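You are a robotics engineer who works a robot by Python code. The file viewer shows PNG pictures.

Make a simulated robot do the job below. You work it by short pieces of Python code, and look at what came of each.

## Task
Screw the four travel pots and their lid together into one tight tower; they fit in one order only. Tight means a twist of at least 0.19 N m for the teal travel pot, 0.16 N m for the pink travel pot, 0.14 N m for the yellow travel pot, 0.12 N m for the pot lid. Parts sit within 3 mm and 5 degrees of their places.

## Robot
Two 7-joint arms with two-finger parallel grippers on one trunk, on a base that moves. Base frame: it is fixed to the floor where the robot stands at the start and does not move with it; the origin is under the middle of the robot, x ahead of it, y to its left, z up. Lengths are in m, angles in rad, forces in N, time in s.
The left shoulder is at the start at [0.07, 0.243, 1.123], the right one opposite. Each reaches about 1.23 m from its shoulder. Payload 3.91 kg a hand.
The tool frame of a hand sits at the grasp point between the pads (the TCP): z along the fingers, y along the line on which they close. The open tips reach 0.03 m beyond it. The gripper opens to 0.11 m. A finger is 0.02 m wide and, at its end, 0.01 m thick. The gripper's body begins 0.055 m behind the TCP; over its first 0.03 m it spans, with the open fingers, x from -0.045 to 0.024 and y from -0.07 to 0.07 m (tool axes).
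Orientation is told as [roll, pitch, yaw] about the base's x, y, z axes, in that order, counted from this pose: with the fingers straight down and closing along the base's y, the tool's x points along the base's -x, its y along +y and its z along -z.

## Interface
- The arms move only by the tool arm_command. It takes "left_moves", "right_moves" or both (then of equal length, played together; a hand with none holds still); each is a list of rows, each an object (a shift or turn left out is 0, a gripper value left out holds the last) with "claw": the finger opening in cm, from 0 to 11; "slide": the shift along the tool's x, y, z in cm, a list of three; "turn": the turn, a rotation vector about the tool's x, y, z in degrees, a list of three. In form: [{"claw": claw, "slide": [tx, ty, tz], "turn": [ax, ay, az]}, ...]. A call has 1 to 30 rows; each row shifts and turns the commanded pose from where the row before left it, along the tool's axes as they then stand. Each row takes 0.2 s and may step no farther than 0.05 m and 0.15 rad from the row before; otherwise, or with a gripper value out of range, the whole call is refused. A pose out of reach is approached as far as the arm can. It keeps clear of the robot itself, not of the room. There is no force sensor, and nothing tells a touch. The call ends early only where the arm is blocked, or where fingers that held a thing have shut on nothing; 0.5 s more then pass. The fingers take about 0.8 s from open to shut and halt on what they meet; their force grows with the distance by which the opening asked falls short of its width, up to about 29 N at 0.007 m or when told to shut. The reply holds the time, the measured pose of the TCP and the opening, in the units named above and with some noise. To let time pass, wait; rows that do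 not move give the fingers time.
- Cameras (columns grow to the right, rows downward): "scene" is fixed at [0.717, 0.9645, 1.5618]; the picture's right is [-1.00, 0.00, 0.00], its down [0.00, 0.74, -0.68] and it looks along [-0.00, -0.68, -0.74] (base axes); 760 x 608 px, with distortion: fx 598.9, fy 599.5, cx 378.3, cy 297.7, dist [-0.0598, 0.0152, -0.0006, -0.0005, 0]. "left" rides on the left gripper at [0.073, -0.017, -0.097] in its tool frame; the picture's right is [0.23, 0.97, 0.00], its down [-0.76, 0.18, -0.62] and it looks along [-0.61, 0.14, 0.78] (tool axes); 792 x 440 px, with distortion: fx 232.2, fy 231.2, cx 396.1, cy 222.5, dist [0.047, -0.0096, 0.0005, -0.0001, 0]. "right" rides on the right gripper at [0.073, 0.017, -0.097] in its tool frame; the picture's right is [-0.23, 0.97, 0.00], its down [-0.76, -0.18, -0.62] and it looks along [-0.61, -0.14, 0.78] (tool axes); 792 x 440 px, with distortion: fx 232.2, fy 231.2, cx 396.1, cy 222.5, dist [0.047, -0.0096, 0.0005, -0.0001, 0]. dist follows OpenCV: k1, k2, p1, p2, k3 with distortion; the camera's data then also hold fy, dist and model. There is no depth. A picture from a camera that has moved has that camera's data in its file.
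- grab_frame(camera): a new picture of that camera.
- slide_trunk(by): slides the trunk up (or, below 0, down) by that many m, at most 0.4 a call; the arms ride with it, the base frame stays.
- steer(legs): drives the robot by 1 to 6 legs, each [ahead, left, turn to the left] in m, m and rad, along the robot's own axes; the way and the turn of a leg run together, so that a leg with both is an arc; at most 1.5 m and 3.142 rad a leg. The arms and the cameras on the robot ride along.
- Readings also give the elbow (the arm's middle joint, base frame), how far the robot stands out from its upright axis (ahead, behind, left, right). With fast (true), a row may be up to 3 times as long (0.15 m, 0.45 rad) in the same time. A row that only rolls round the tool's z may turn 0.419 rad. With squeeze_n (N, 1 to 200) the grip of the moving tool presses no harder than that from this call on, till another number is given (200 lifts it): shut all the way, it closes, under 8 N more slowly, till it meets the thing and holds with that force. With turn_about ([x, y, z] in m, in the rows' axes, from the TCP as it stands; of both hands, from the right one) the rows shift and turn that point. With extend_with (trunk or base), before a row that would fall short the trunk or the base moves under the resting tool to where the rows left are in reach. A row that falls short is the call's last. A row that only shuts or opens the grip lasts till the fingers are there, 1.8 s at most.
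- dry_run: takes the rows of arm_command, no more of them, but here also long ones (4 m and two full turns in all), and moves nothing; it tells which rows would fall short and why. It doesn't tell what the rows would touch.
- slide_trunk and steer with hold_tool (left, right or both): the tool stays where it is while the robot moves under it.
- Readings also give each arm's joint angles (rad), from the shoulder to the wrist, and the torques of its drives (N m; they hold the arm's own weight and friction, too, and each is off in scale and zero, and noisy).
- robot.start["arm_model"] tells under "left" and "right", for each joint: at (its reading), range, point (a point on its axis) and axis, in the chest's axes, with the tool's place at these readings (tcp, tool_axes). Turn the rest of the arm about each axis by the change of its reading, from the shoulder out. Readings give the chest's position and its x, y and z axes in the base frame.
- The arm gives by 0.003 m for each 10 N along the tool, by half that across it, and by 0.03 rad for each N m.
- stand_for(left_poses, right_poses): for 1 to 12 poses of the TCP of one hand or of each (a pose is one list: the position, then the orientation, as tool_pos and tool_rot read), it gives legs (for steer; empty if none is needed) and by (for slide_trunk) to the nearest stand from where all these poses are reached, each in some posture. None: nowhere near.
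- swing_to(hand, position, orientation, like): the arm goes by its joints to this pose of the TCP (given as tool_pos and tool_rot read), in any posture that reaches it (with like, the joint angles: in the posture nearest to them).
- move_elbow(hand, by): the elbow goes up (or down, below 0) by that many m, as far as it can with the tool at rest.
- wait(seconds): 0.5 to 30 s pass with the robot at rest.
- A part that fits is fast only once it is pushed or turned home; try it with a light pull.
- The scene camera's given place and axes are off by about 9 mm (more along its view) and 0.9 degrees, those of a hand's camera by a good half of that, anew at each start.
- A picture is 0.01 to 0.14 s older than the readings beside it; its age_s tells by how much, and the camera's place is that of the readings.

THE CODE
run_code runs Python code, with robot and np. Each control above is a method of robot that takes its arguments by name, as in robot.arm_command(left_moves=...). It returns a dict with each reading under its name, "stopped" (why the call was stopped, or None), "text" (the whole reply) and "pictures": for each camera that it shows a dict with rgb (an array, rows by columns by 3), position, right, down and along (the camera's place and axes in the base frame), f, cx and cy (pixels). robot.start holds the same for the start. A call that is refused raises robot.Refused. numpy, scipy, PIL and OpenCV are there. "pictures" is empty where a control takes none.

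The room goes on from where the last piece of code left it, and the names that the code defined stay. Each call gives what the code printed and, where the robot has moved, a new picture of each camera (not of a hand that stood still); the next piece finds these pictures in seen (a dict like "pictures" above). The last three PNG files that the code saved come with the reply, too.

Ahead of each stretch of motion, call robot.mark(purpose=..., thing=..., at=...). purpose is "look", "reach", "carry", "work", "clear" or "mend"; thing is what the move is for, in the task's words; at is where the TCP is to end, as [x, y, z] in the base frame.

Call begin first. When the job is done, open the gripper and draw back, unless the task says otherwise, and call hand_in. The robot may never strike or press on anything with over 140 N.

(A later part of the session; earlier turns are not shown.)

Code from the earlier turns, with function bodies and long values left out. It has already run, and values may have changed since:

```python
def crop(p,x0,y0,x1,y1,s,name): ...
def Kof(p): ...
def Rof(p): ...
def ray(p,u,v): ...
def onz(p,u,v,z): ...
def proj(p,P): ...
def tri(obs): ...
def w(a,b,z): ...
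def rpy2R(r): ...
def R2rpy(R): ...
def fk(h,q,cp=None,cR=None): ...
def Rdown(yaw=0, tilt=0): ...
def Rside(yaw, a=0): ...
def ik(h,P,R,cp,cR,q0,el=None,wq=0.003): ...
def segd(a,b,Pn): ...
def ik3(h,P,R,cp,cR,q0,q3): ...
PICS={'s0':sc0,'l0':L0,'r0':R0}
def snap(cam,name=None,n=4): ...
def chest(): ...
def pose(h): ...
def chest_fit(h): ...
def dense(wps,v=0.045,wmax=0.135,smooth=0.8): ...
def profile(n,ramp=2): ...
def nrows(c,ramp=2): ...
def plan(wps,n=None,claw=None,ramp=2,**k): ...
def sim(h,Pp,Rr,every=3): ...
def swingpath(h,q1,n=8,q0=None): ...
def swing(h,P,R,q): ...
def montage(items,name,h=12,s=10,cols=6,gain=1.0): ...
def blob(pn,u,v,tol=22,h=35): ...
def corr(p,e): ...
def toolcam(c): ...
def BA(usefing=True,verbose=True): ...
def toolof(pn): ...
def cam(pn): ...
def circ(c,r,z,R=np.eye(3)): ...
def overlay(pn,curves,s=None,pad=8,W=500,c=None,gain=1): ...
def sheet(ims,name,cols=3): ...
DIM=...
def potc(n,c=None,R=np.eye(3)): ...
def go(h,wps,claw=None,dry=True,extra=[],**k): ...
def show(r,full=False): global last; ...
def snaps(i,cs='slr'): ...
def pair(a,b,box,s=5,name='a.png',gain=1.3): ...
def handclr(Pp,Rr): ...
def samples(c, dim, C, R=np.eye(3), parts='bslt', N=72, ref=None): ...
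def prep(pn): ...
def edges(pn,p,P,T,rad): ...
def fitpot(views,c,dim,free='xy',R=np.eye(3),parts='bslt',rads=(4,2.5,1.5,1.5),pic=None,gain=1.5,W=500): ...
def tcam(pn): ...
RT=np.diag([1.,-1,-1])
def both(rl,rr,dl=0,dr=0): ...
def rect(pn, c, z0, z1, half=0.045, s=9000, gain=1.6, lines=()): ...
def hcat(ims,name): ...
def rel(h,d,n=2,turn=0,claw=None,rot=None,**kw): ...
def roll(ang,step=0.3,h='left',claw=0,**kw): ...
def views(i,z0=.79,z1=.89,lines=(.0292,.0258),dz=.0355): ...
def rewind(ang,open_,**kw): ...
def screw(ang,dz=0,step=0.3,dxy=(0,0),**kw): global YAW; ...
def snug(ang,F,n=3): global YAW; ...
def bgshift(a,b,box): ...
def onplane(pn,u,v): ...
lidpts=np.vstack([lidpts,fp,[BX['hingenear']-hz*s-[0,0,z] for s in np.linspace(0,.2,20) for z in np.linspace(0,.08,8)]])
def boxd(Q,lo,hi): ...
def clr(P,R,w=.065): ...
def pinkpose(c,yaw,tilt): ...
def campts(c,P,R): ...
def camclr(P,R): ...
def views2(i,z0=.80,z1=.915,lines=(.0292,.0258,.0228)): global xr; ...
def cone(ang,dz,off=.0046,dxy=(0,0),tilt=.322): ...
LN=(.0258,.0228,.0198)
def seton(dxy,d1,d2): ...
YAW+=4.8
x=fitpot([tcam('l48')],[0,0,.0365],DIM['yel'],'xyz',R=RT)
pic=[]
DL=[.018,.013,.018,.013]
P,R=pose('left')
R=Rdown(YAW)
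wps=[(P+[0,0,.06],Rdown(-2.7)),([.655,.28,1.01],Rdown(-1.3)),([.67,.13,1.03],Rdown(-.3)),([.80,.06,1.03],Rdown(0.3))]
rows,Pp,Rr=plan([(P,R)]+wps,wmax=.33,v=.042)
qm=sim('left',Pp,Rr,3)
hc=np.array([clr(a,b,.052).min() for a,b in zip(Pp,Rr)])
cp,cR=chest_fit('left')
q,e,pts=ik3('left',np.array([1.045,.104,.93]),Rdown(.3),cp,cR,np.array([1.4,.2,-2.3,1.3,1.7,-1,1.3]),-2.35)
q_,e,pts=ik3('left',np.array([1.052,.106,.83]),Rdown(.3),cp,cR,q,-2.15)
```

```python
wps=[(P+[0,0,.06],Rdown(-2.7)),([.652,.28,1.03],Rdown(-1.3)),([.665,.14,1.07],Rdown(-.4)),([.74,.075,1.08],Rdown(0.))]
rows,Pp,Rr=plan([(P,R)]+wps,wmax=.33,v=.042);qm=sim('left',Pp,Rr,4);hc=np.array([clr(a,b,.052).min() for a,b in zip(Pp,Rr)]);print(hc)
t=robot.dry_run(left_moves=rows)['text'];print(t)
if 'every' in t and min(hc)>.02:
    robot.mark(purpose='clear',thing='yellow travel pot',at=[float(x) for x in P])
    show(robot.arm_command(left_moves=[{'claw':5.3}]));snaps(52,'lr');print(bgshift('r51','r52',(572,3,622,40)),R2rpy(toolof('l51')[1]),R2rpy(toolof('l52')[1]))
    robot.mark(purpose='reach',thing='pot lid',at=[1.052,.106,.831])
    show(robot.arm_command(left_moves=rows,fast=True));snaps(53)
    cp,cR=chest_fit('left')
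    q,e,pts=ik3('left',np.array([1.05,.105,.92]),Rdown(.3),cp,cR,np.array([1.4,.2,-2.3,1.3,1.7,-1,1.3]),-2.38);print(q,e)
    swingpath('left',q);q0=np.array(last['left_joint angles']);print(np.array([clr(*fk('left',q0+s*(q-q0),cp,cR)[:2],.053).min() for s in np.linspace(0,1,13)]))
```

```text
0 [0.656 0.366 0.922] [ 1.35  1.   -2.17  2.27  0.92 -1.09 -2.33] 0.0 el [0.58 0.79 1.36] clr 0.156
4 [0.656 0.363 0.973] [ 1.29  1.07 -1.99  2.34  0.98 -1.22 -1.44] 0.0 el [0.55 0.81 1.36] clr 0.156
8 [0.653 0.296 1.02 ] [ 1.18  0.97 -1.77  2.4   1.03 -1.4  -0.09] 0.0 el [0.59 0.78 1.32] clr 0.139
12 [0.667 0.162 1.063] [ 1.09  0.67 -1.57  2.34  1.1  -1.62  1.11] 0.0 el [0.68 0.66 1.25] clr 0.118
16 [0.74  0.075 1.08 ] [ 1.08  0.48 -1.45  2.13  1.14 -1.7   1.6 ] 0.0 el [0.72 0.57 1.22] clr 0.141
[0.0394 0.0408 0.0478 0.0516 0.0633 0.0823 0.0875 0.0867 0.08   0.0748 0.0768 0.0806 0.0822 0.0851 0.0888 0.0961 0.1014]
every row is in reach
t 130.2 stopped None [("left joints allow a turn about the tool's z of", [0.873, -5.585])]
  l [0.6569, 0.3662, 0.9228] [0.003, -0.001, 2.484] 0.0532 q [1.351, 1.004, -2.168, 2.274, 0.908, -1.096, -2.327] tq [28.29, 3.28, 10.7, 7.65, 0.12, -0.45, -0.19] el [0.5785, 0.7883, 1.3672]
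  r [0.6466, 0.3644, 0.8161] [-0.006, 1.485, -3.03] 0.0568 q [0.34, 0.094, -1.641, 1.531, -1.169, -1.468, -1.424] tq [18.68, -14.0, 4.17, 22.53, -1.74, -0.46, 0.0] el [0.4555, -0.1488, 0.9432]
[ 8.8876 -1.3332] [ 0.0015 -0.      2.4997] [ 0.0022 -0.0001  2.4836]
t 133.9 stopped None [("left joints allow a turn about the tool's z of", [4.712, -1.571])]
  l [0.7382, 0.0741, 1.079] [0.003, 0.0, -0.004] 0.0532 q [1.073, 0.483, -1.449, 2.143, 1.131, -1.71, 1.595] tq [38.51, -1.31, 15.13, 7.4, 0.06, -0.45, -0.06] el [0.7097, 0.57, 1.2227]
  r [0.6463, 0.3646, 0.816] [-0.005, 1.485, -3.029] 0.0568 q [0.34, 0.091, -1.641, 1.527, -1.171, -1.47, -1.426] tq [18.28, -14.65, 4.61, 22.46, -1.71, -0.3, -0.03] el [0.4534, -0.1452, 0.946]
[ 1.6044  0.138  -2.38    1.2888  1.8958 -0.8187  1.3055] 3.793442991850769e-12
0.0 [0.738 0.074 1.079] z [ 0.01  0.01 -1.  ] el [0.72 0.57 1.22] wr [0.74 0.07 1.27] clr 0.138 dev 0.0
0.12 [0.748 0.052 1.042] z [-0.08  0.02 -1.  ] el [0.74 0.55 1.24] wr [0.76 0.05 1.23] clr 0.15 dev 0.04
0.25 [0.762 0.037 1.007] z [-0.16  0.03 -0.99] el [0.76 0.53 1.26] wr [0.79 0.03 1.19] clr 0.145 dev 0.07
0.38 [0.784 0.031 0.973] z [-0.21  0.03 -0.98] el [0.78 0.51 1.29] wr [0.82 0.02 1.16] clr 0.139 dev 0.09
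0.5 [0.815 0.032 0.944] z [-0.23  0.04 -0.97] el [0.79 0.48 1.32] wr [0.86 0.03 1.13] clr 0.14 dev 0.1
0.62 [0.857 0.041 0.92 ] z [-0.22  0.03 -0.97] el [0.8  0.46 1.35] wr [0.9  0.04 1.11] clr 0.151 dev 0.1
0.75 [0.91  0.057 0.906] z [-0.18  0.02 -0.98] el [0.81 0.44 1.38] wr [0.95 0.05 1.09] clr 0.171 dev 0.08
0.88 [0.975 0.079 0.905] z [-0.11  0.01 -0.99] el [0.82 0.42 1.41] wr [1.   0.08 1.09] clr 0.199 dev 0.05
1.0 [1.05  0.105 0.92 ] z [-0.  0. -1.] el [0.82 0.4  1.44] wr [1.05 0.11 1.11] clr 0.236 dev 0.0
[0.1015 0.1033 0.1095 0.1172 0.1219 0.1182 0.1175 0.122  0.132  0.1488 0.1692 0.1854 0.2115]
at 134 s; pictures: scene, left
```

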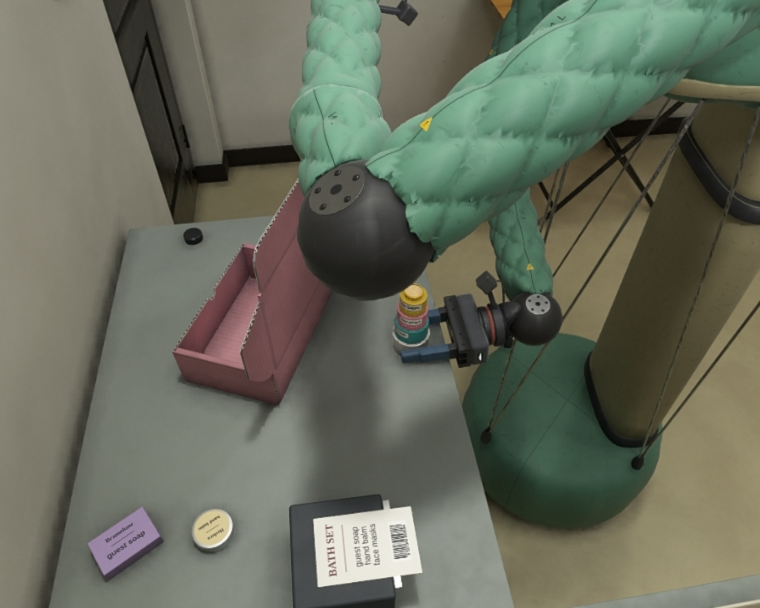

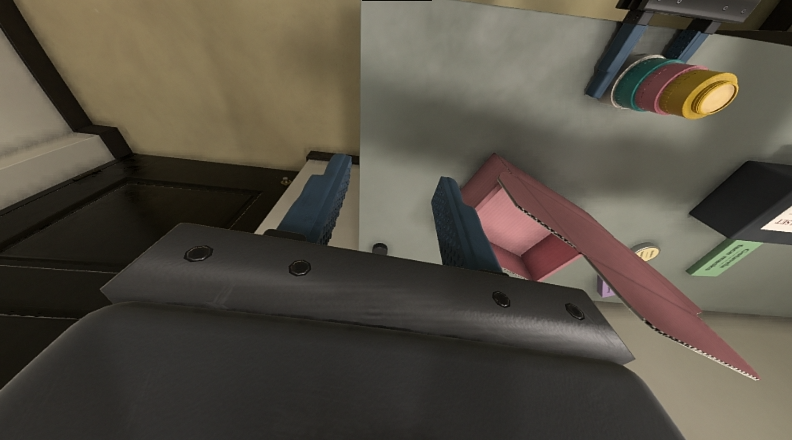

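```python
swing('left',[1.05,.105,.92],Rdown(.3),q);snaps(54,'ls')
DL=[.0168,.0128,.0168,.0128];pic=[]
xl=fitpot(['l54'],[1.052,.1066,.7989],DL,'xy',parts='bsl',pic=pic,rads=(6,4,2.5,1.5));Pt=toolof('l54')[0];print(Pt)
if last['stopped'] is None and np.linalg.norm(xl[:2]-[1.052,.1066])<.005:
    rel('left',[xl[0]-Pt[0],xl[1]-Pt[1],.846-last['left_tool_pos'][2]],n=5,claw=4.8);snaps(55)
    fitpot(['l55'],xl[:3],DL,'xy',parts='bsl',pic=pic);fitpot(['l55'],xl[:3],DL,'xyrh',parts='bsl');fitpot([tcam('l55')],[0,0,.0478],DL,'xyz',R=RT,parts='bsl',pic=pic);print(toolof('l55')[0])
    crop(PICS['r55'],550,0,640,60,12,'b.png')
sheet(pic,'a.png')
```

```text
t 136.4 stopped None []
  l [1.0507, 0.1067, 0.9192] [-0.001, 0.004, 0.301] 0.0532 q [1.578, 0.173, -2.314, 1.299, 1.817, -0.859, 1.332] tq [55.54, -3.38, 13.44, -4.53, 0.13, -0.39, 0.05] el [0.8107, 0.4173, 1.435]
  r [0.6463, 0.3646, 0.8159] [-0.006, 1.486, -3.03] 0.0568 q [0.339, 0.091, -1.642, 1.527, -1.173, -1.471, -1.428] tq [18.8, -13.72, 4.83, 22.73, -1.42, -0.27, 0.17] el [0.4527, -0.1468, 0.9438]
['l54'] c [1.0514 0.1071 0.7989] dim [0.0168 0.0128 0.0168 0.0128] tilt [0. 0.] med 0.5 122
[1.0511 0.1068 0.9205]
t 137.8 stopped None [("left joints allow a turn about the tool's z of", [4.189, -1.745])]
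  l [1.0493, 0.1052, 0.8466] [-0.002, 0.005, 0.301] 0.0482 q [1.389, 0.201, -2.149, 1.185, 1.63, -0.932, 1.316] tq [52.63, -3.21, 13.4, -1.26, 0.17, -0.51, 0.09] el [0.7973, 0.4288, 1.3384]
  r [0.6464, 0.3646, 0.8162] [-0.003, 1.486, -3.033] 0.0568 q [0.339, 0.091, -1.642, 1.529, -1.171, -1.471, -1.428] tq [19.0, -14.33, 3.92, 22.36, -1.64, -0.04, -0.05] el [0.4527, -0.1468, 0.9438]
['l55'] c [1.0506 0.1088 0.7989] dim [0.0168 0.0128 0.0168 0.0128] tilt [0. 0.] med 0.3 95
['l55'] c [1.0512 0.1088 0.7989] dim [0.0173 0.0136 0.0168 0.0128] tilt [0. 0.] med 0.02 122
['l55'] c [-0.0004  0.0001  0.0455] dim [0.0168 0.0128 0.0168 0.0128] tilt [0. 0.] med 0.24 121
[1.0488 0.1078 0.8495]
at 138 s; pictures: scene, left, b.png, a.png
```

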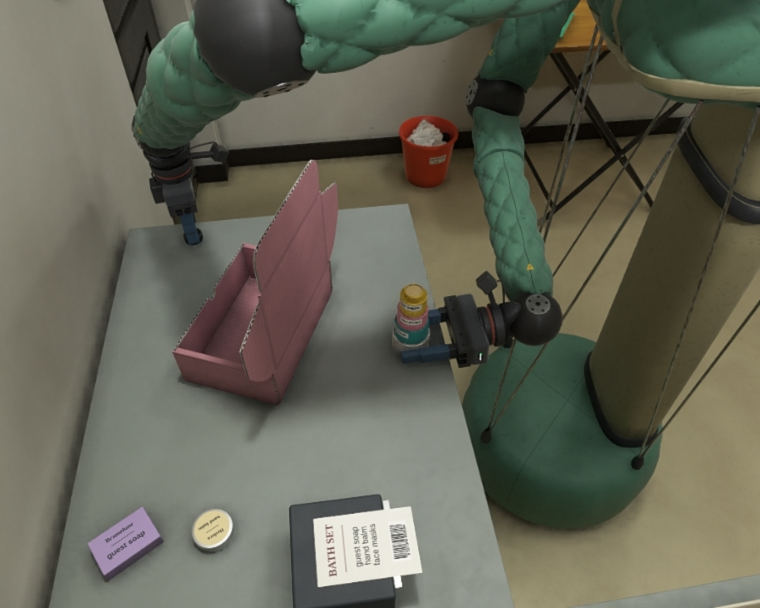

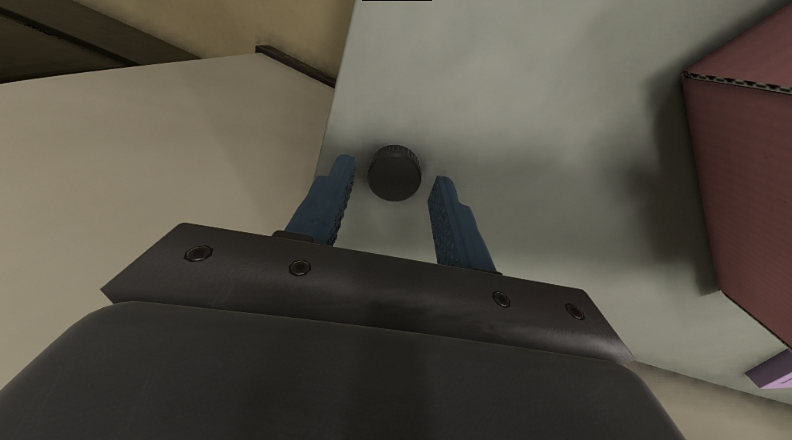

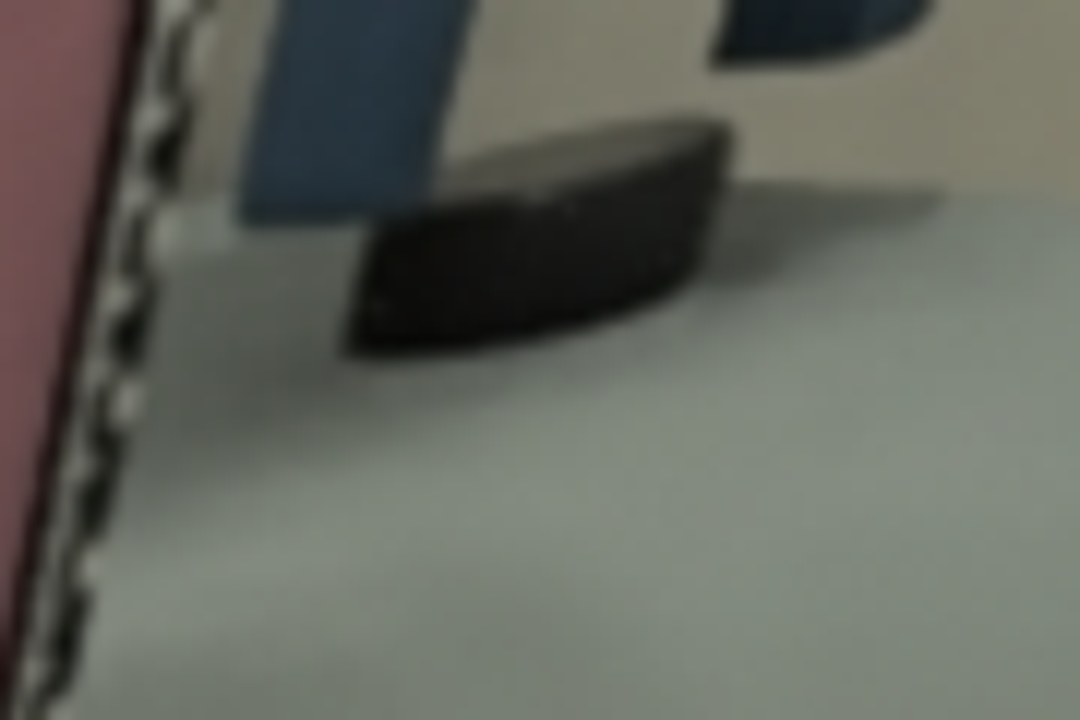

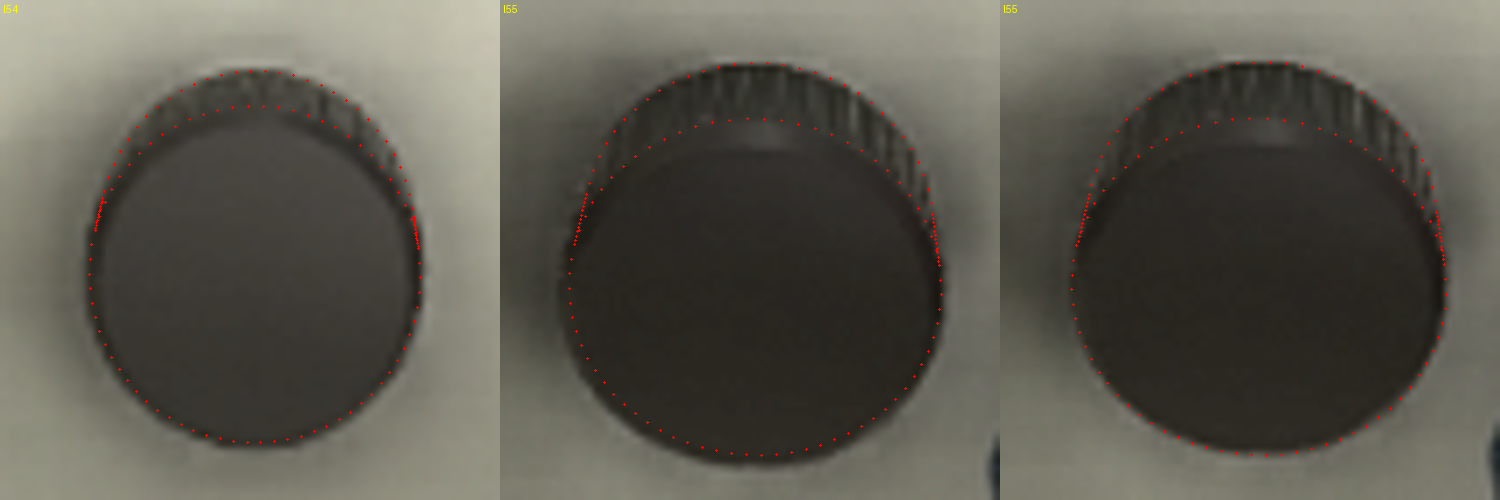

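```python
rel('left',[.0012,.0004,-.0145],n=3);snaps(56)
pic=[];fitpot([tcam('l56')],[0,0,.0325],DL,'xyz',R=RT,parts='bsl',pic=pic);fitpot([tcam('l56')],[0,0,.0325],DL,'xyrh',R=RT,parts='bsl',pic=pic);print(toolof('l56')[0])
crop(PICS['r56'],550,0,640,60,12,'b.png');sheet(pic,'a.png')
```

```text
t 138.6 stopped None [("left joints allow a turn about the tool's z of", [4.189, -1.745])]
  l [1.0507, 0.106, 0.8313] [-0.002, 0.005, 0.301] 0.0482 q [1.367, 0.194, -2.143, 1.154, 1.625, -0.927, 1.302] tq [54.01, -3.32, 12.67, -1.18, 0.04, -0.49, -0.06] el [0.7957, 0.4226, 1.3248]
  r [0.6465, 0.3645, 0.816] [-0.004, 1.486, -3.033] 0.0568 q [0.339, 0.091, -1.642, 1.529, -1.171, -1.471, -1.428] tq [17.75, -13.89, 4.57, 22.67, -1.74, -0.33, 0.14] el [0.4527, -0.1468, 0.9438]
['l56'] c [ 0.0012 -0.0004  0.0321] dim [0.0168 0.0128 0.0168 0.0128] tilt [0. 0.] med 0.24 117
['l56'] c [ 0.0012 -0.0004  0.0325] dim [0.0168 0.0132 0.0168 0.0128] tilt [0. 0.] med 0.22 118
[1.0517 0.1071 0.834 ]
at 139 s; pictures: scene, left, b.png, a.png
```

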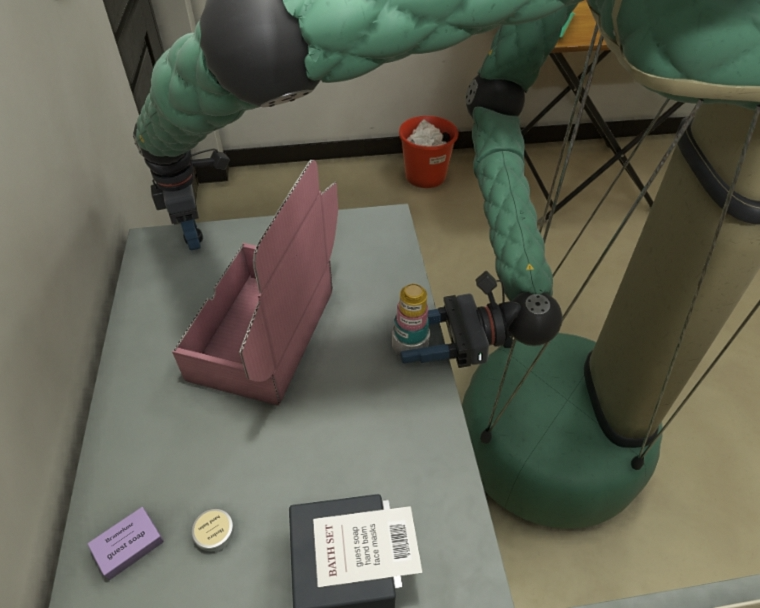

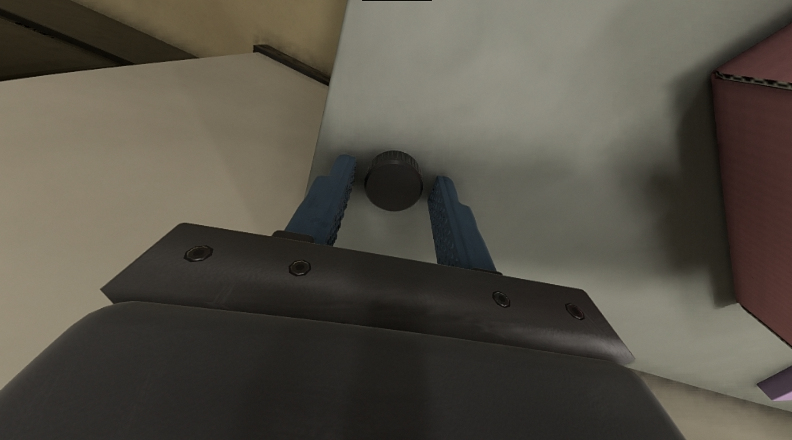

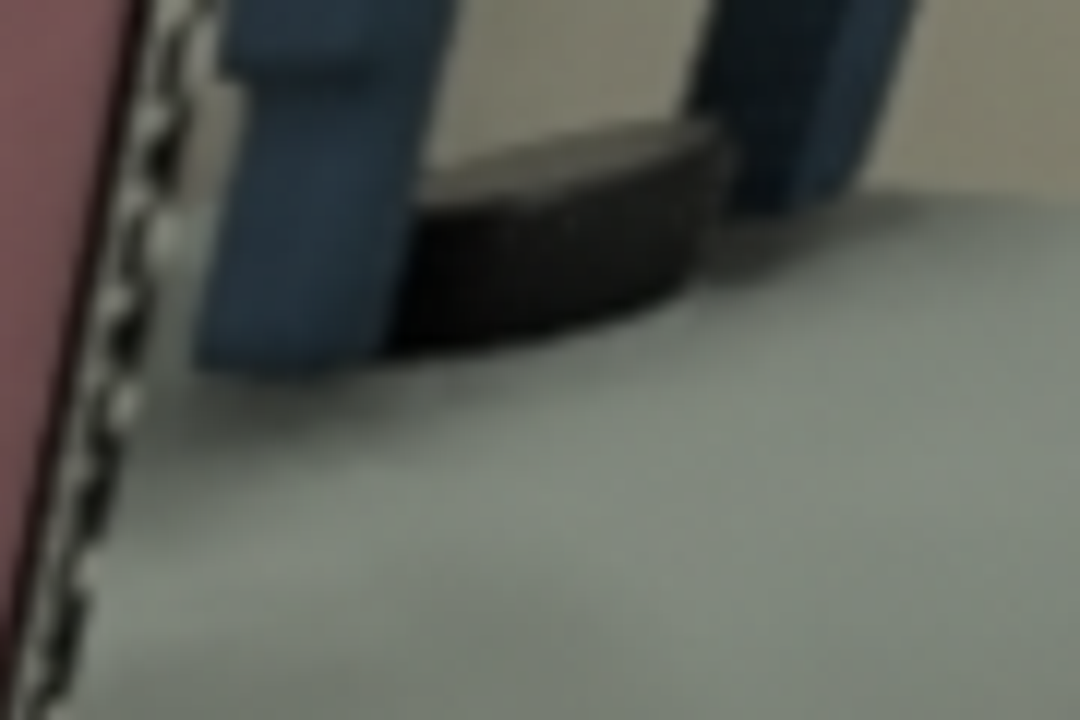

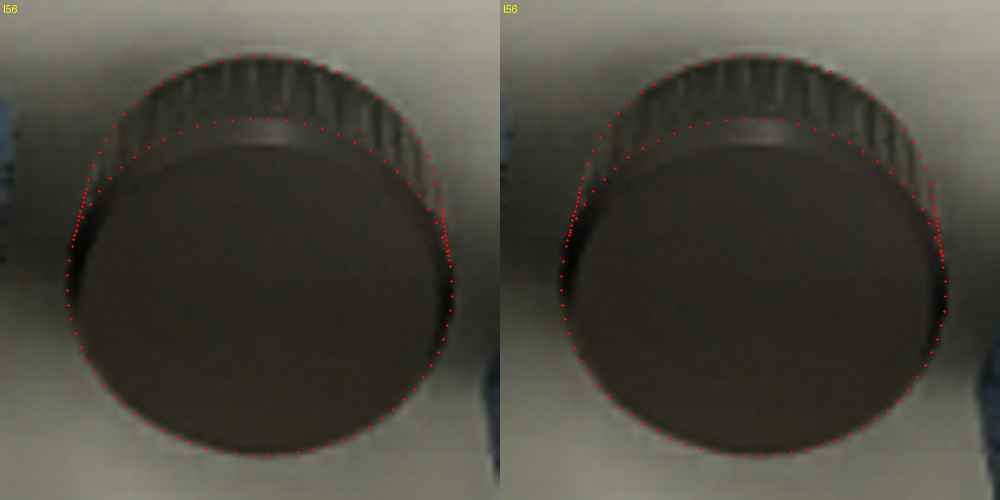

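```python
show(robot.arm_command(left_moves=[{'slide':[.11,-.03,0]},{'claw':0}],squeeze_n=200));snaps(57,'l')
x=fitpot([tcam('l57')],[0,0,.0325],DL,'xyz',R=RT,parts='bsl')
P,R=pose('left');R1=Rdown(1.394)
wps=[([1.04,.10,.93],Rdown(.3)),([.83,.07,1.02],Rdown(.5)),([.68,.12,1.02],Rdown(.8)),([.656,.30,.995],R1),([.6563,.3657,.985],R1),([.6563,.3657,.9625],R1)]
rows,Pp,Rr=plan([(P,R)]+wps,claw=0,v=.04,smooth=.6);print(len(rows));qm=sim('left',Pp,Rr,2);hc=np.array([clr(a,b,.035).min() for a,b in zip(Pp,Rr)]);print(hc)
t=robot.dry_run(left_moves=rows)['text'];print(t)
```

```text
t 139.8 stopped None [("left joints allow a turn about the tool's z of", [4.189, -1.745])]
  l [1.0521, 0.1057, 0.8334] [-0.001, 0.004, 0.301] 0.0336 q [1.367, 0.19, -2.143, 1.154, 1.621, -0.929, 1.306] tq [53.23, -3.36, 12.21, -0.73, 0.11, -0.37, 0.03] el [0.7947, 0.4247, 1.3293]
  r [0.6465, 0.3645, 0.816] [-0.009, 1.486, -3.033] 0.0568 q [0.339, 0.091, -1.642, 1.529, -1.171, -1.471, -1.428] tq [18.32, -13.24, 4.63, 22.57, -1.65, -0.33, 0.14] el [0.4527, -0.1468, 0.9438]
['l57'] c [ 0.0009 -0.0002  0.0315] dim [0.0168 0.0128 0.0168 0.0128] tilt [0. 0.] med 0.06 74
21
0 [1.052 0.106 0.833] [ 1.36  0.19 -2.14  1.15  1.63 -0.94  1.3 ] 0.0 el [0.8  0.42 1.32] clr 0.152
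2 [1.047 0.103 0.873] [ 1.42  0.22 -2.13  1.23  1.63 -0.96  1.34] 0.0 el [0.81 0.44 1.35] clr 0.176
4 [1.018 0.097 0.937] [ 1.52  0.26 -2.13  1.4   1.62 -0.99  1.46] 0.0 el [0.81 0.46 1.4 ] clr 0.21
6 [0.947 0.087 0.97 ] [ 1.58  0.3  -2.15  1.62  1.55 -0.99  1.71] 0.0 el [0.81 0.48 1.43] clr 0.206
8 [0.874 0.076 1.001] [ 1.64  0.32 -2.16  1.81  1.49 -1.    1.95] 0.0 el [0.81 0.49 1.46] clr 0.161
10 [0.8  0.08 1.02] [ 1.66  0.34 -2.16  1.98  1.41 -1.02  2.22] 0.0 el [0.8  0.5  1.48] clr 0.123
12 [0.725 0.105 1.02 ] [ 1.65  0.39 -2.18  2.15  1.29 -1.05  2.53] 0.0 el [0.79 0.53 1.47] clr 0.105
14 [0.676 0.153 1.015] [ 1.62  0.48 -2.21  2.28  1.18 -1.08  2.79] 0.0 el [0.78 0.58 1.45] clr 0.105
16 [0.665 0.231 1.005] [ 1.61  0.66 -2.26  2.34  1.09 -1.09  2.95] 0.0 el [0.73 0.66 1.44] clr 0.109
18 [0.657 0.309 0.993] [ 1.52  0.9  -2.21  2.37  1.02 -1.14  2.98] 0.0 el [0.64 0.76 1.41] clr 0.139
20 [0.656 0.361 0.972] [ 1.52  1.   -2.26  2.35  0.99 -1.1   2.9 ] 0.0 el [0.6  0.79 1.41] clr 0.155
21 [0.656 0.366 0.963] [ 1.51  1.   -2.26  2.34  0.97 -1.08  2.89] 0.0 el [0.59 0.79 1.4 ] clr 0.156
[0.2127 0.2118 0.2098 0.2055 0.1949 0.1817 0.1531 0.1307 0.1189 0.1074 0.0856 0.0739 0.0841 0.098  0.083  0.0649 0.0709 0.0683 0.0807 0.0911 0.0955
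 0.0968]
every row is in reach
at 140 s; pictures: scene, left
```

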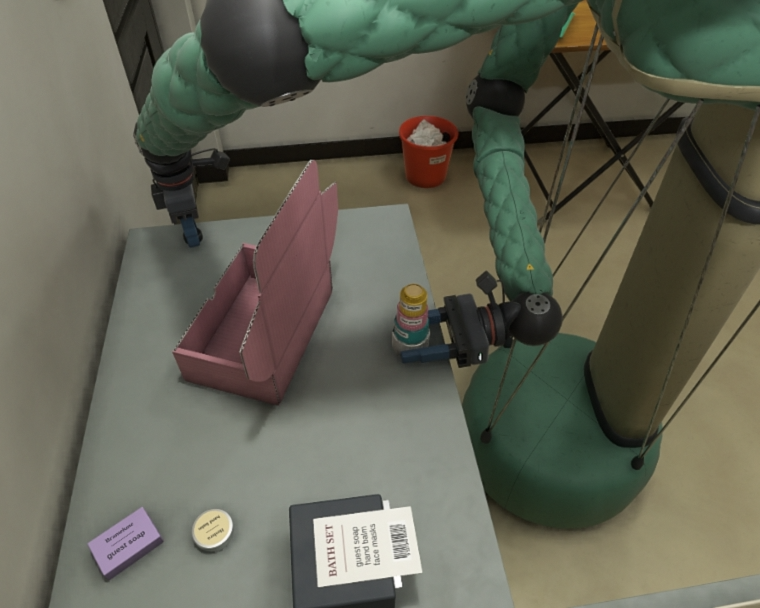

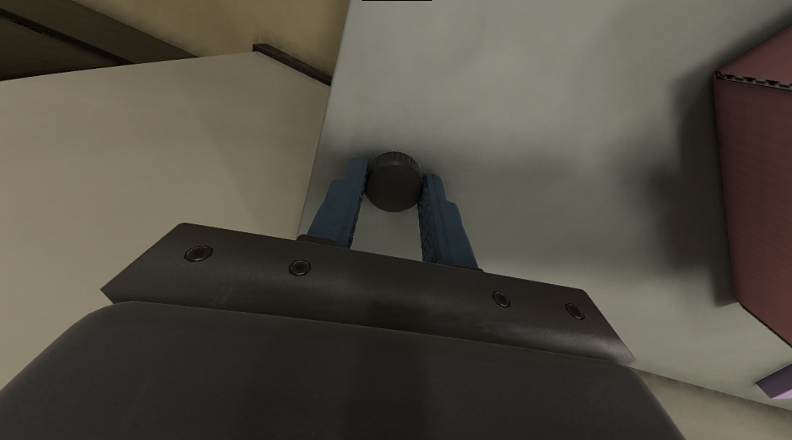

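```python
wps=[([1.04,.10,.94],Rdown(.3)),([.83,.07,1.05],Rdown(.3)),([.675,.12,1.05],Rdown(.5)),([.656,.29,1.005],Rdown(1.15)),([.6563,.3657,.988],R1),([.6563,.3657,.9635],R1)]
rows,Pp,Rr=plan([(P,R)]+wps,claw=0,v=.04,smooth=.6);t=robot.dry_run(left_moves=rows)['text'];print(t,Pp[-5:])
if 'every' in t:
    robot.mark(purpose='carry',thing='pot lid',at=[.6563,.3657,.952])
    show(robot.arm_command(left_moves=rows));snaps(58);pb=np.array([.0003,0,.0328]);LN=(.0228,.0198,.017)
    def views3(i):
        Pt,Rt=toolof('l%d'%i);ct=Pt+Rt@pb;print(ct)
        hcat([rect('s%d'%i,[.657,.366],.80,.98,lines=(),s=7000,gain=1.8),rect('l%d'%i,ct,ct[2]-.095,ct[2]+.045,lines=LN,gain=1.9)],'a.png')
        print('bg',bgshift('r52','r%d'%i,(5,95,130,160)),bgshift('r52','r%d'%i,(500,5,560,120)))
    views3(58);pair('l46','l58',(340,85,450,235),s=7,name='b.png',gain=1.7)
```

```text
every row is in reach [[0.6577 0.2792 1.008 ]
 [0.6563 0.3149 0.9993]
 [0.6562 0.3482 0.9877]
 [0.6563 0.3616 0.973 ]
 [0.6563 0.3657 0.9635]]
t 145.0 stopped None [("left joints allow a turn about the tool's z of", [5.934, -0.175])]
  l [0.655, 0.3679, 0.961] [-0.004, 0.0, 1.394] 0.0336 q [1.29, 1.066, -2.021, 2.332, 0.944, -1.196, 2.817] tq [27.26, 5.62, 10.81, 8.15, 0.13, -0.42, -0.03] el [0.5464, 0.8089, 1.3581]
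  r [0.6463, 0.3645, 0.816] [-0.005, 1.484, -3.032] 0.0568 q [0.34, 0.094, -1.641, 1.531, -1.169, -1.468, -1.424] tq [18.41, -14.04, 4.72, 23.49, -1.6, -0.35, 0.06] el [0.4546, -0.1492, 0.942]
[0.6551 0.3666 0.9299]
bg [-0.2016  0.0859] [-0.0803 -0.1278]
at 145 s; pictures: scene, left, a.png, b.png
```

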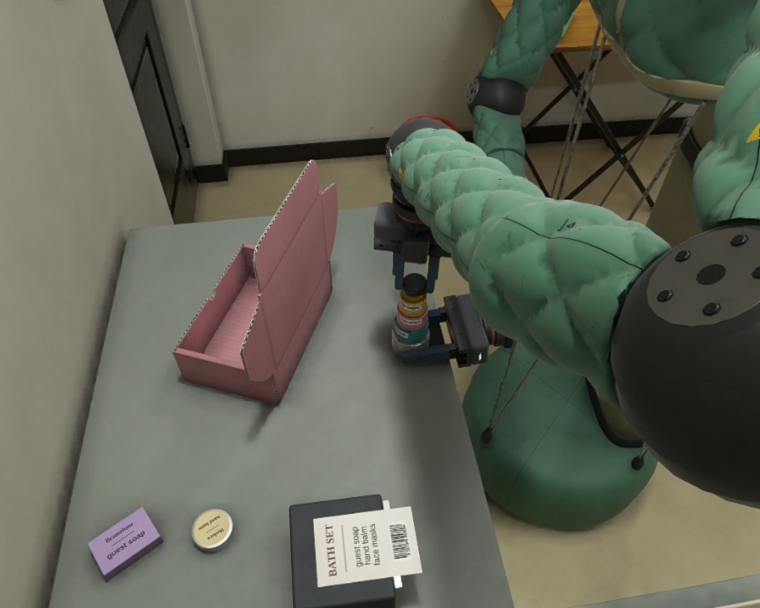

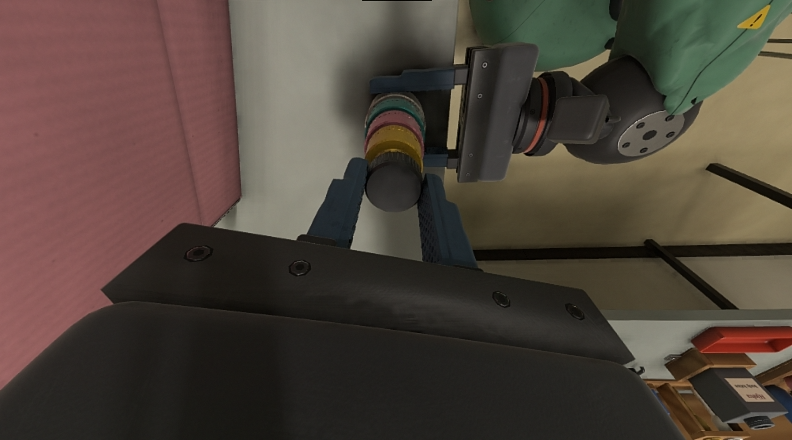

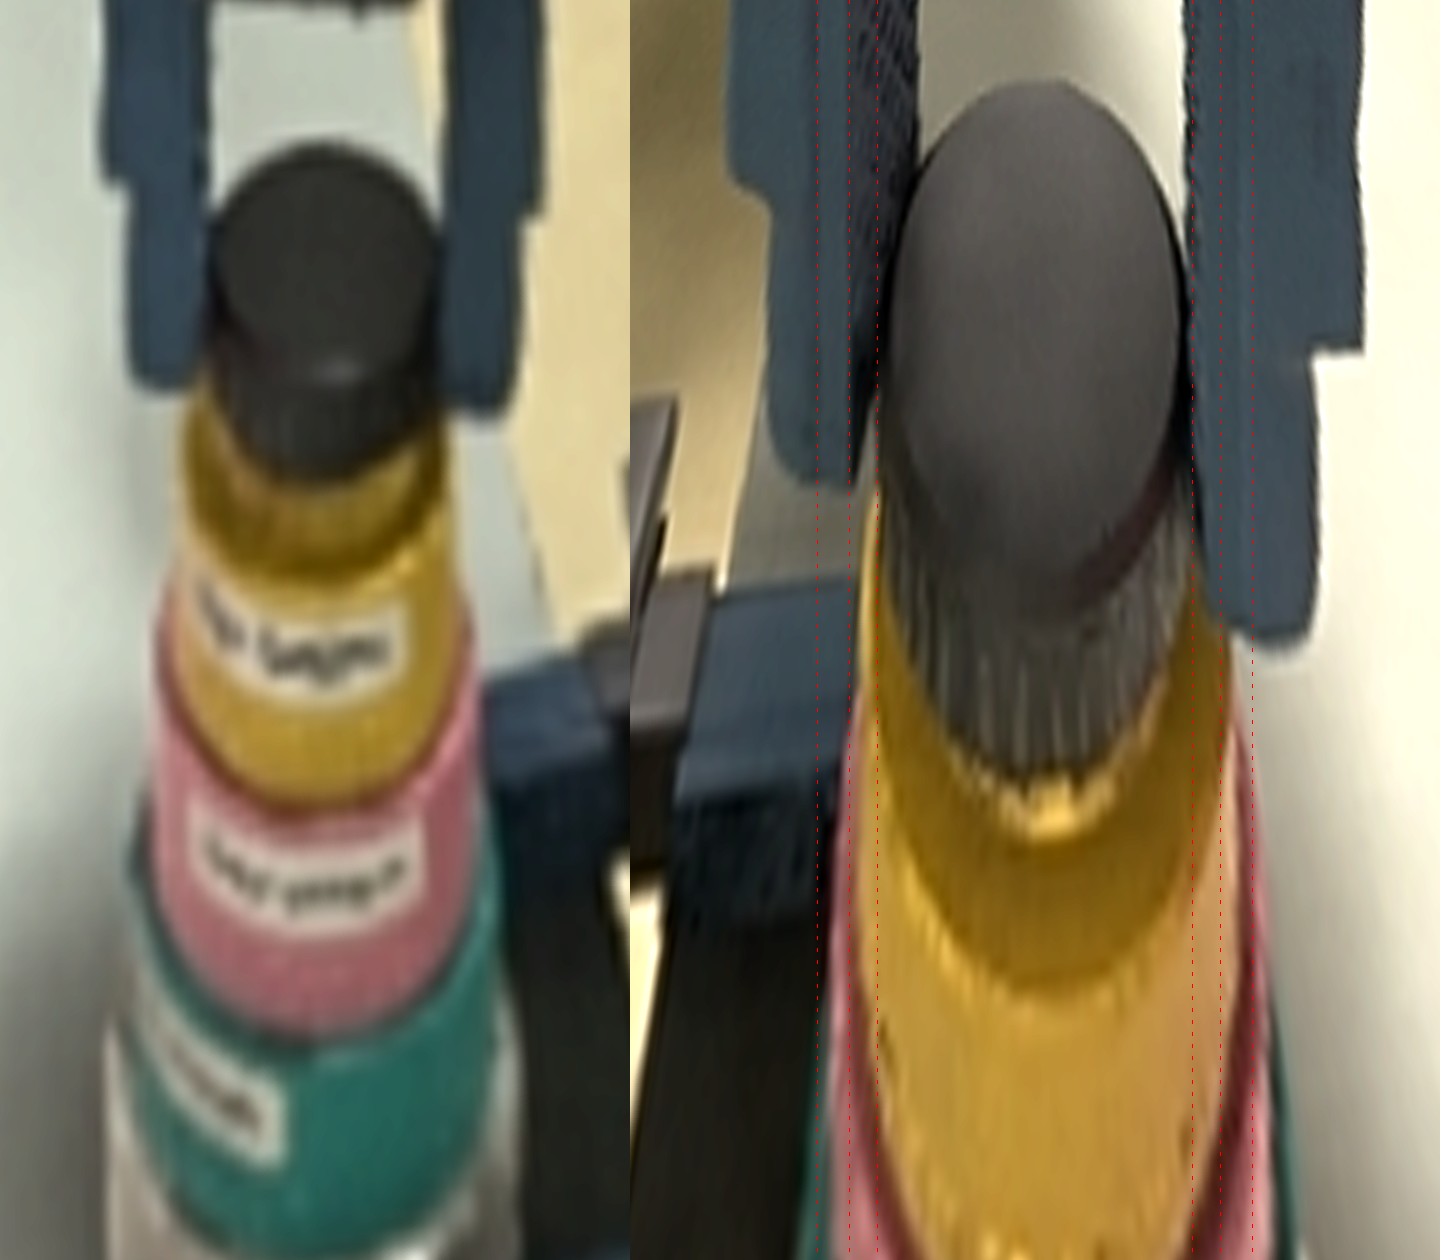

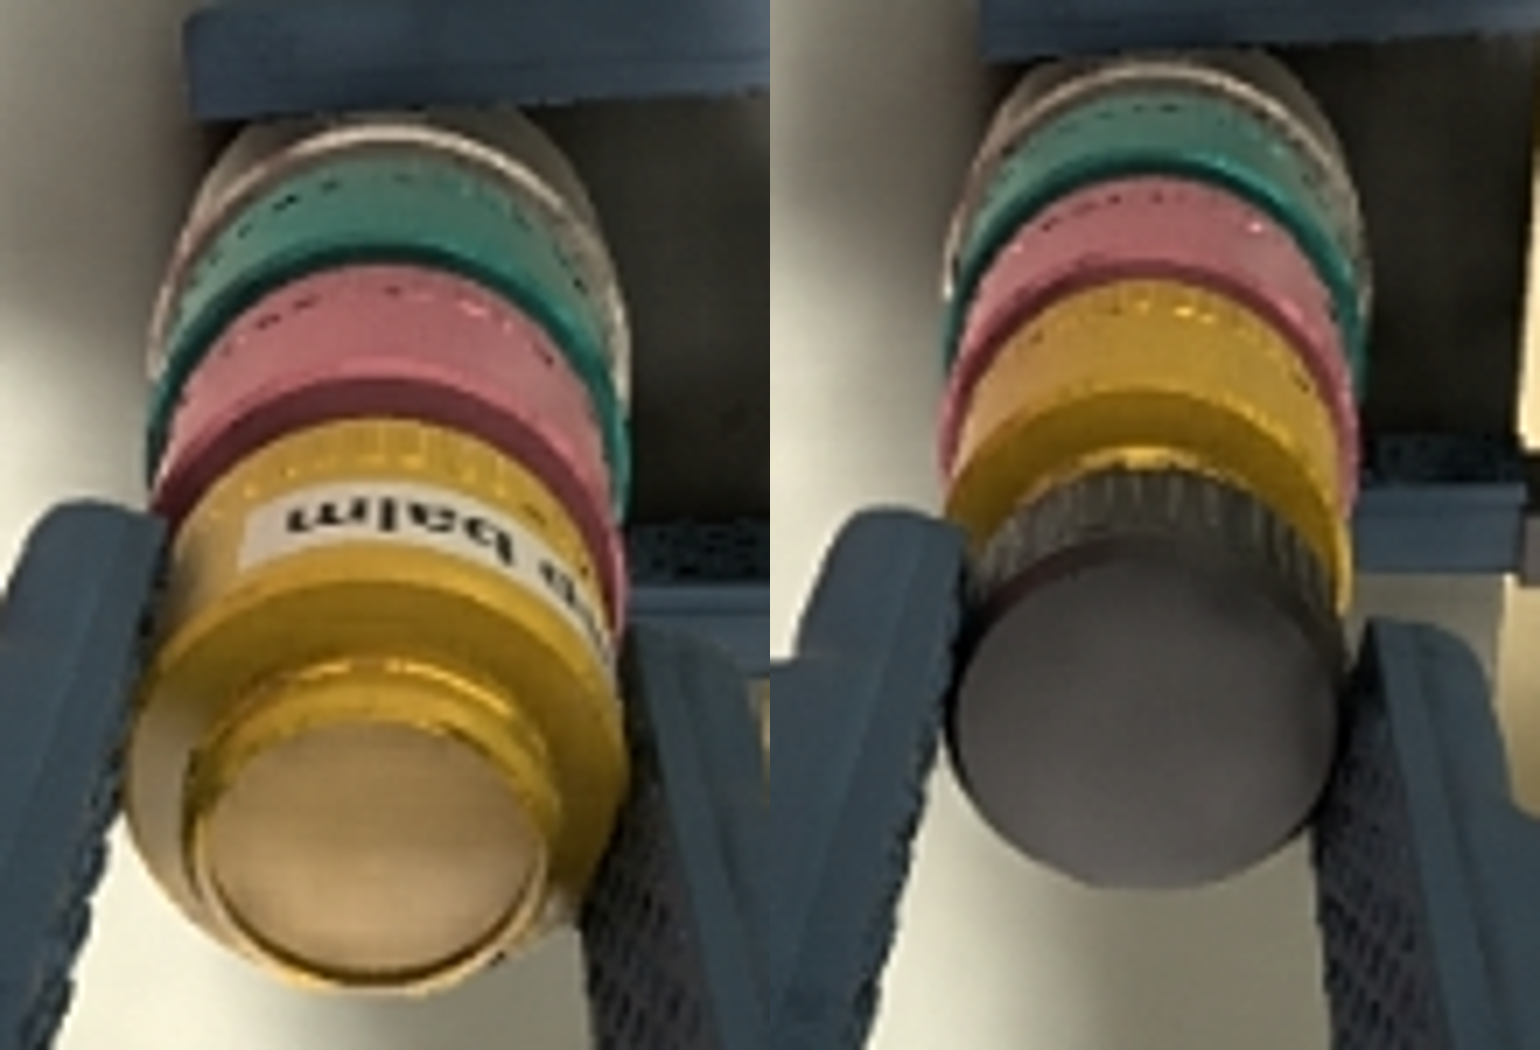

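```python
Pt,Rt=toolof('l58');ct=Pt+Rt@pb
def nearline(pn,c,zpl):
    o=cam(pn)['position'];D=np.hypot(*(np.array(c[:2])-o[:2]));sl=(o[2]-zpl)/D;return zpl,sl   # z = zpl + sl*(distance toward the camera)
def solve(rowl,rows_,r):
    zl,sl=nearline('l58',ct,ct[2]+.045-rowl/9000);zs,ss=nearline('s58',[.657,.366],.98-rows_/7000)
    dy=(zl+sl*r-zs-ss*(r+ct[1]-.366))/(sl+ss);return ct[1]+dy,zl+sl*(r-dy)
print('lid bottom',solve(782,482,.0170),'yellow shoulder',solve(988,583,.0189))
pic=[];DL=[.0171,.0132,.0171,.0132]
fitpot(['s58','l58'],ct,DL,'xyz',parts='bsl',pic=pic,rads=(3,2,1.5,1.5))
fitpot(['s57','l58'],[.6565,.366,.8875],DIM['yel'],'xyz',parts='bsl',pic=pic,rads=(2,1.5,1.5))
fitpot(['s57','l58'],[.6565,.366,.859],DIM['pink'],'xyz',parts='bl',pic=pic,rads=(2,1.5,1.5))
sheet(pic,'a.png')
```

```text
lid bottom (np.float64(0.3666039453265905), np.float64(0.9303516791286452)) yellow shoulder (np.float64(0.3665970137082674), np.float64(0.9184654249052978))
['s58', 'l58'] c [0.6551 0.3667 0.9297] dim [0.0171 0.0132 0.0171 0.0132] tilt [0. 0.] med 0.24 156
Traceback (most recent call last):
  File "code64", line 11, in <module>
    fitpot(['s57','l58'],[.6565,.366,.8875],DIM['yel'],'xyz',parts='bsl',pic=pic,rads=(2,1.5,1.5))
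    ~~~~~~^^^^^^^^^^^^^^^^^^^^^^^^^^^^^^^^^^^^^^^^^^^^^^^^^^^^^^^^^^^^^^^^^^^^^^^^^^^^^^^^^^^^^^^^
  File "code26", line 38, in fitpot
    views=[(v,cam(v)) if isinstance(v,str) else v for v in views];RR=lambda x:Rot.from_rotvec([x[7],x[8],0]).as_matrix()@R
              ~~~^^^
  File "code17", line 11, in cam
    def cam(pn): return corr(PICS[pn],E[pn[0]])
                             ~~~~^^^^
KeyError: 's57'
at 145 s; pictures: none, as the robot has not moved
```

```python
seton((.0014,0),.0015,.0078);snaps(59);views3(59)
Pt,Rt=toolof('l59');ct=Pt+Rt@pb
fitpot(['s59','l59'],ct,DL,'xyz',parts='bsl',rads=(3,2,1.5,1.5));
```

```text
t 146.6 stopped None [("left joints allow a turn about the tool's z of", [5.934, -0.175])]
  l [0.656, 0.3655, 0.9536] [-0.003, -0.002, 1.394] 0.0336 q [1.278, 1.059, -2.021, 2.32, 0.937, -1.19, 2.817] tq [23.9, 3.39, 8.88, 6.97, 0.28, -0.27, -0.03] el [0.5531, 0.8055, 1.3568]
  r [0.6464, 0.3643, 0.8158] [-0.026, 1.484, -3.054] 0.0568 q [0.34, 0.094, -1.639, 1.531, -1.168, -1.468, -1.422] tq [19.29, -14.89, 4.15, 23.07, -1.96, -0.21, 0.02] el [0.4535, -0.1489, 0.9439]
[0.655  0.3661 0.9214]
bg [-0.0692  0.6624] [-0.5736 -0.7705]
['s59', 'l59'] c [0.655  0.366  0.9216] dim [0.0171 0.0132 0.0171 0.0132] tilt [0. 0.] med 0.28 149
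at 147 s; pictures: scene, left, a.png
```

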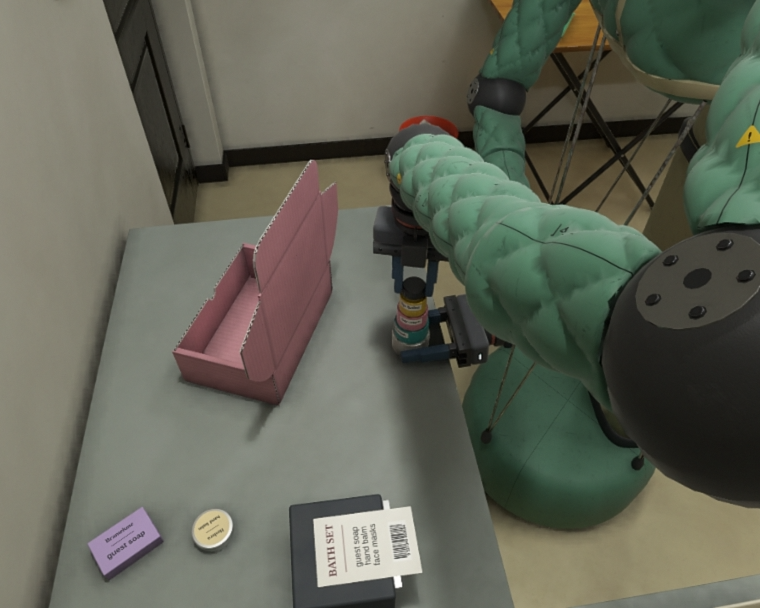

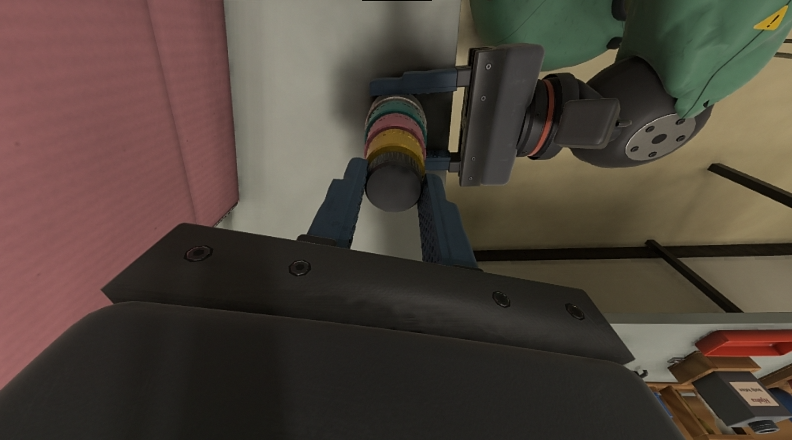

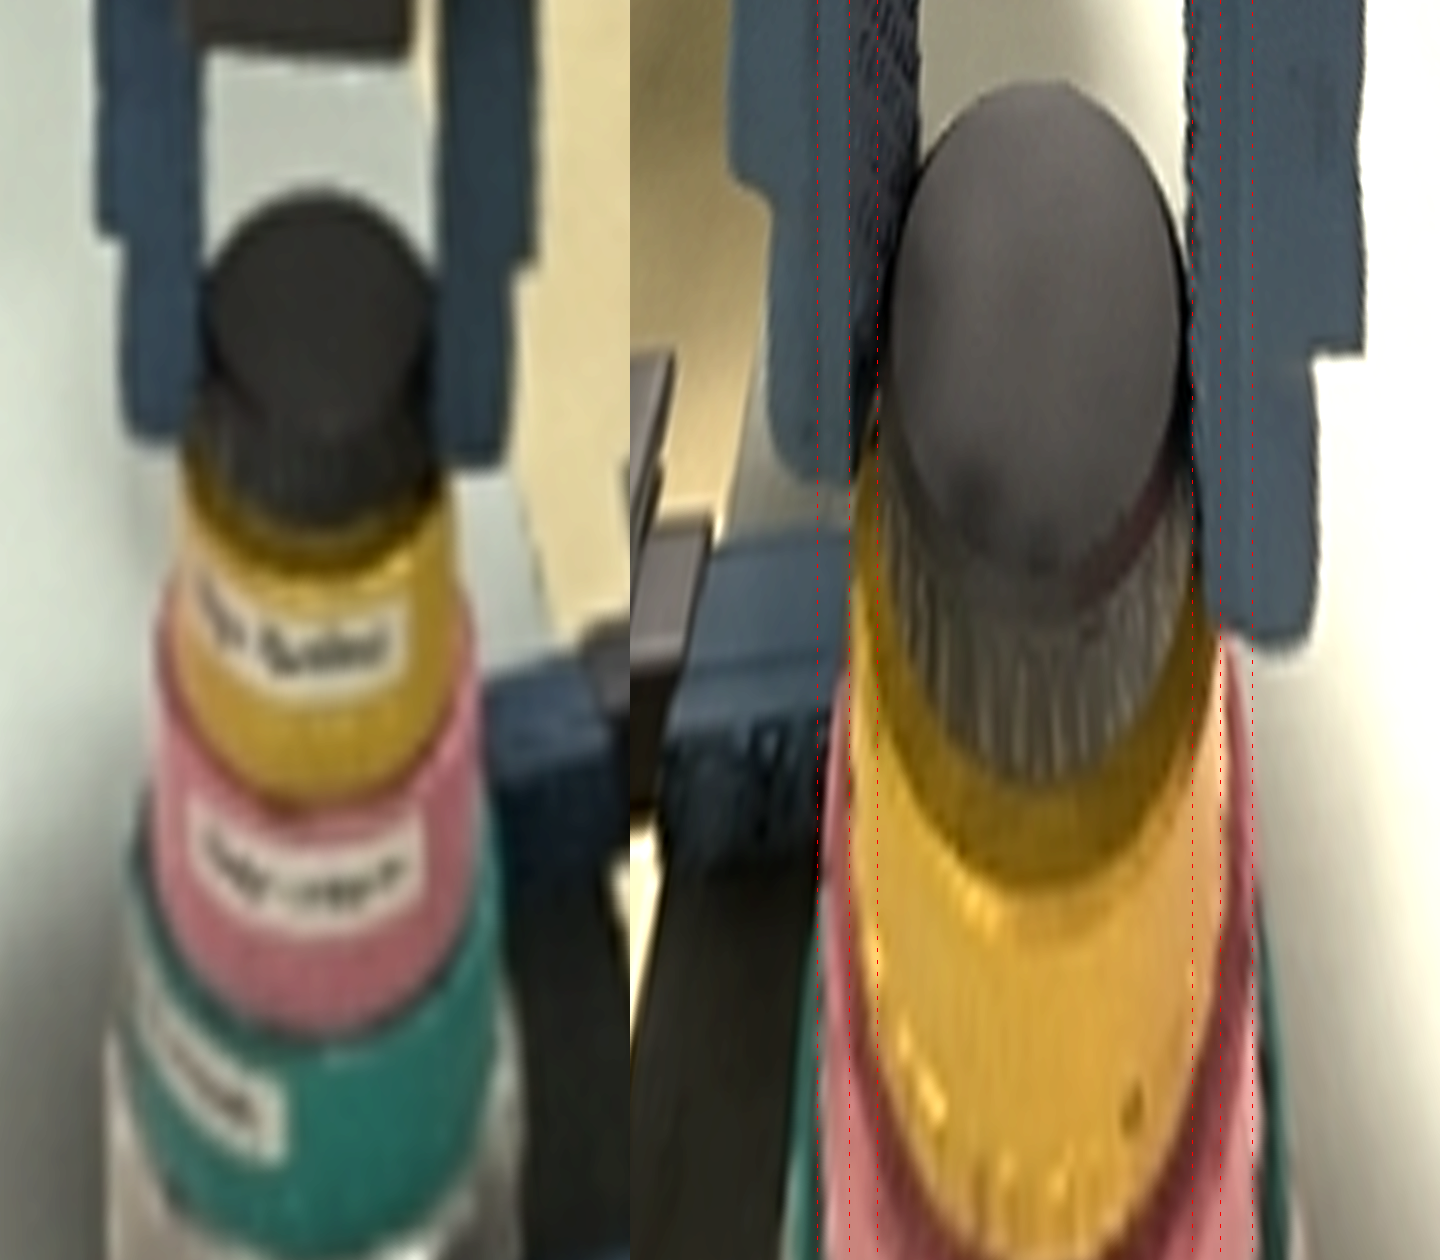

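```python
robot.mark(purpose='work',thing='pot lid',at=[.6563,.3657,.95]);YAW=1.394
screw(5.1,dz=.001,step=.35,squeeze_n=20);snaps(60);views3(60);print(bgshift('r52','r60',(500,5,560,120)),bgshift('r52','r51',(500,5,560,120)),bgshift('r52','r50',(500,5,560,120)))
```

```text
t 150.3 stopped None [("left joints allow a turn about the tool's z of", [0.873, -5.585])]
  l [0.6555, 0.3656, 0.9515] [-0.002, -0.001, 2.575] 0.0339 q [1.407, 1.016, -2.176, 2.316, 0.946, -1.124, -2.234] tq [29.31, 2.26, 10.38, 7.45, 0.19, -0.14, -0.12] el [0.5749, 0.7948, 1.3833]
  r [0.6465, 0.3643, 0.8159] [-0.032, 1.481, -3.06] 0.0568 q [0.34, 0.094, -1.639, 1.532, -1.168, -1.468, -1.422] tq [18.68, -13.89, 4.33, 24.14, -2.18, -0.11, 0.0] el [0.4535, -0.1489, 0.9439]
yaw lag -0.0022
[0.657  0.3669 0.9195]
bg [-0.9831  0.3119] [-0.7474 -0.834 ]
[-0.7474 -0.834 ] [-5.4481 -0.1862] [-2.5305 -0.4419]
at 150 s; pictures: scene, left, a.png
```

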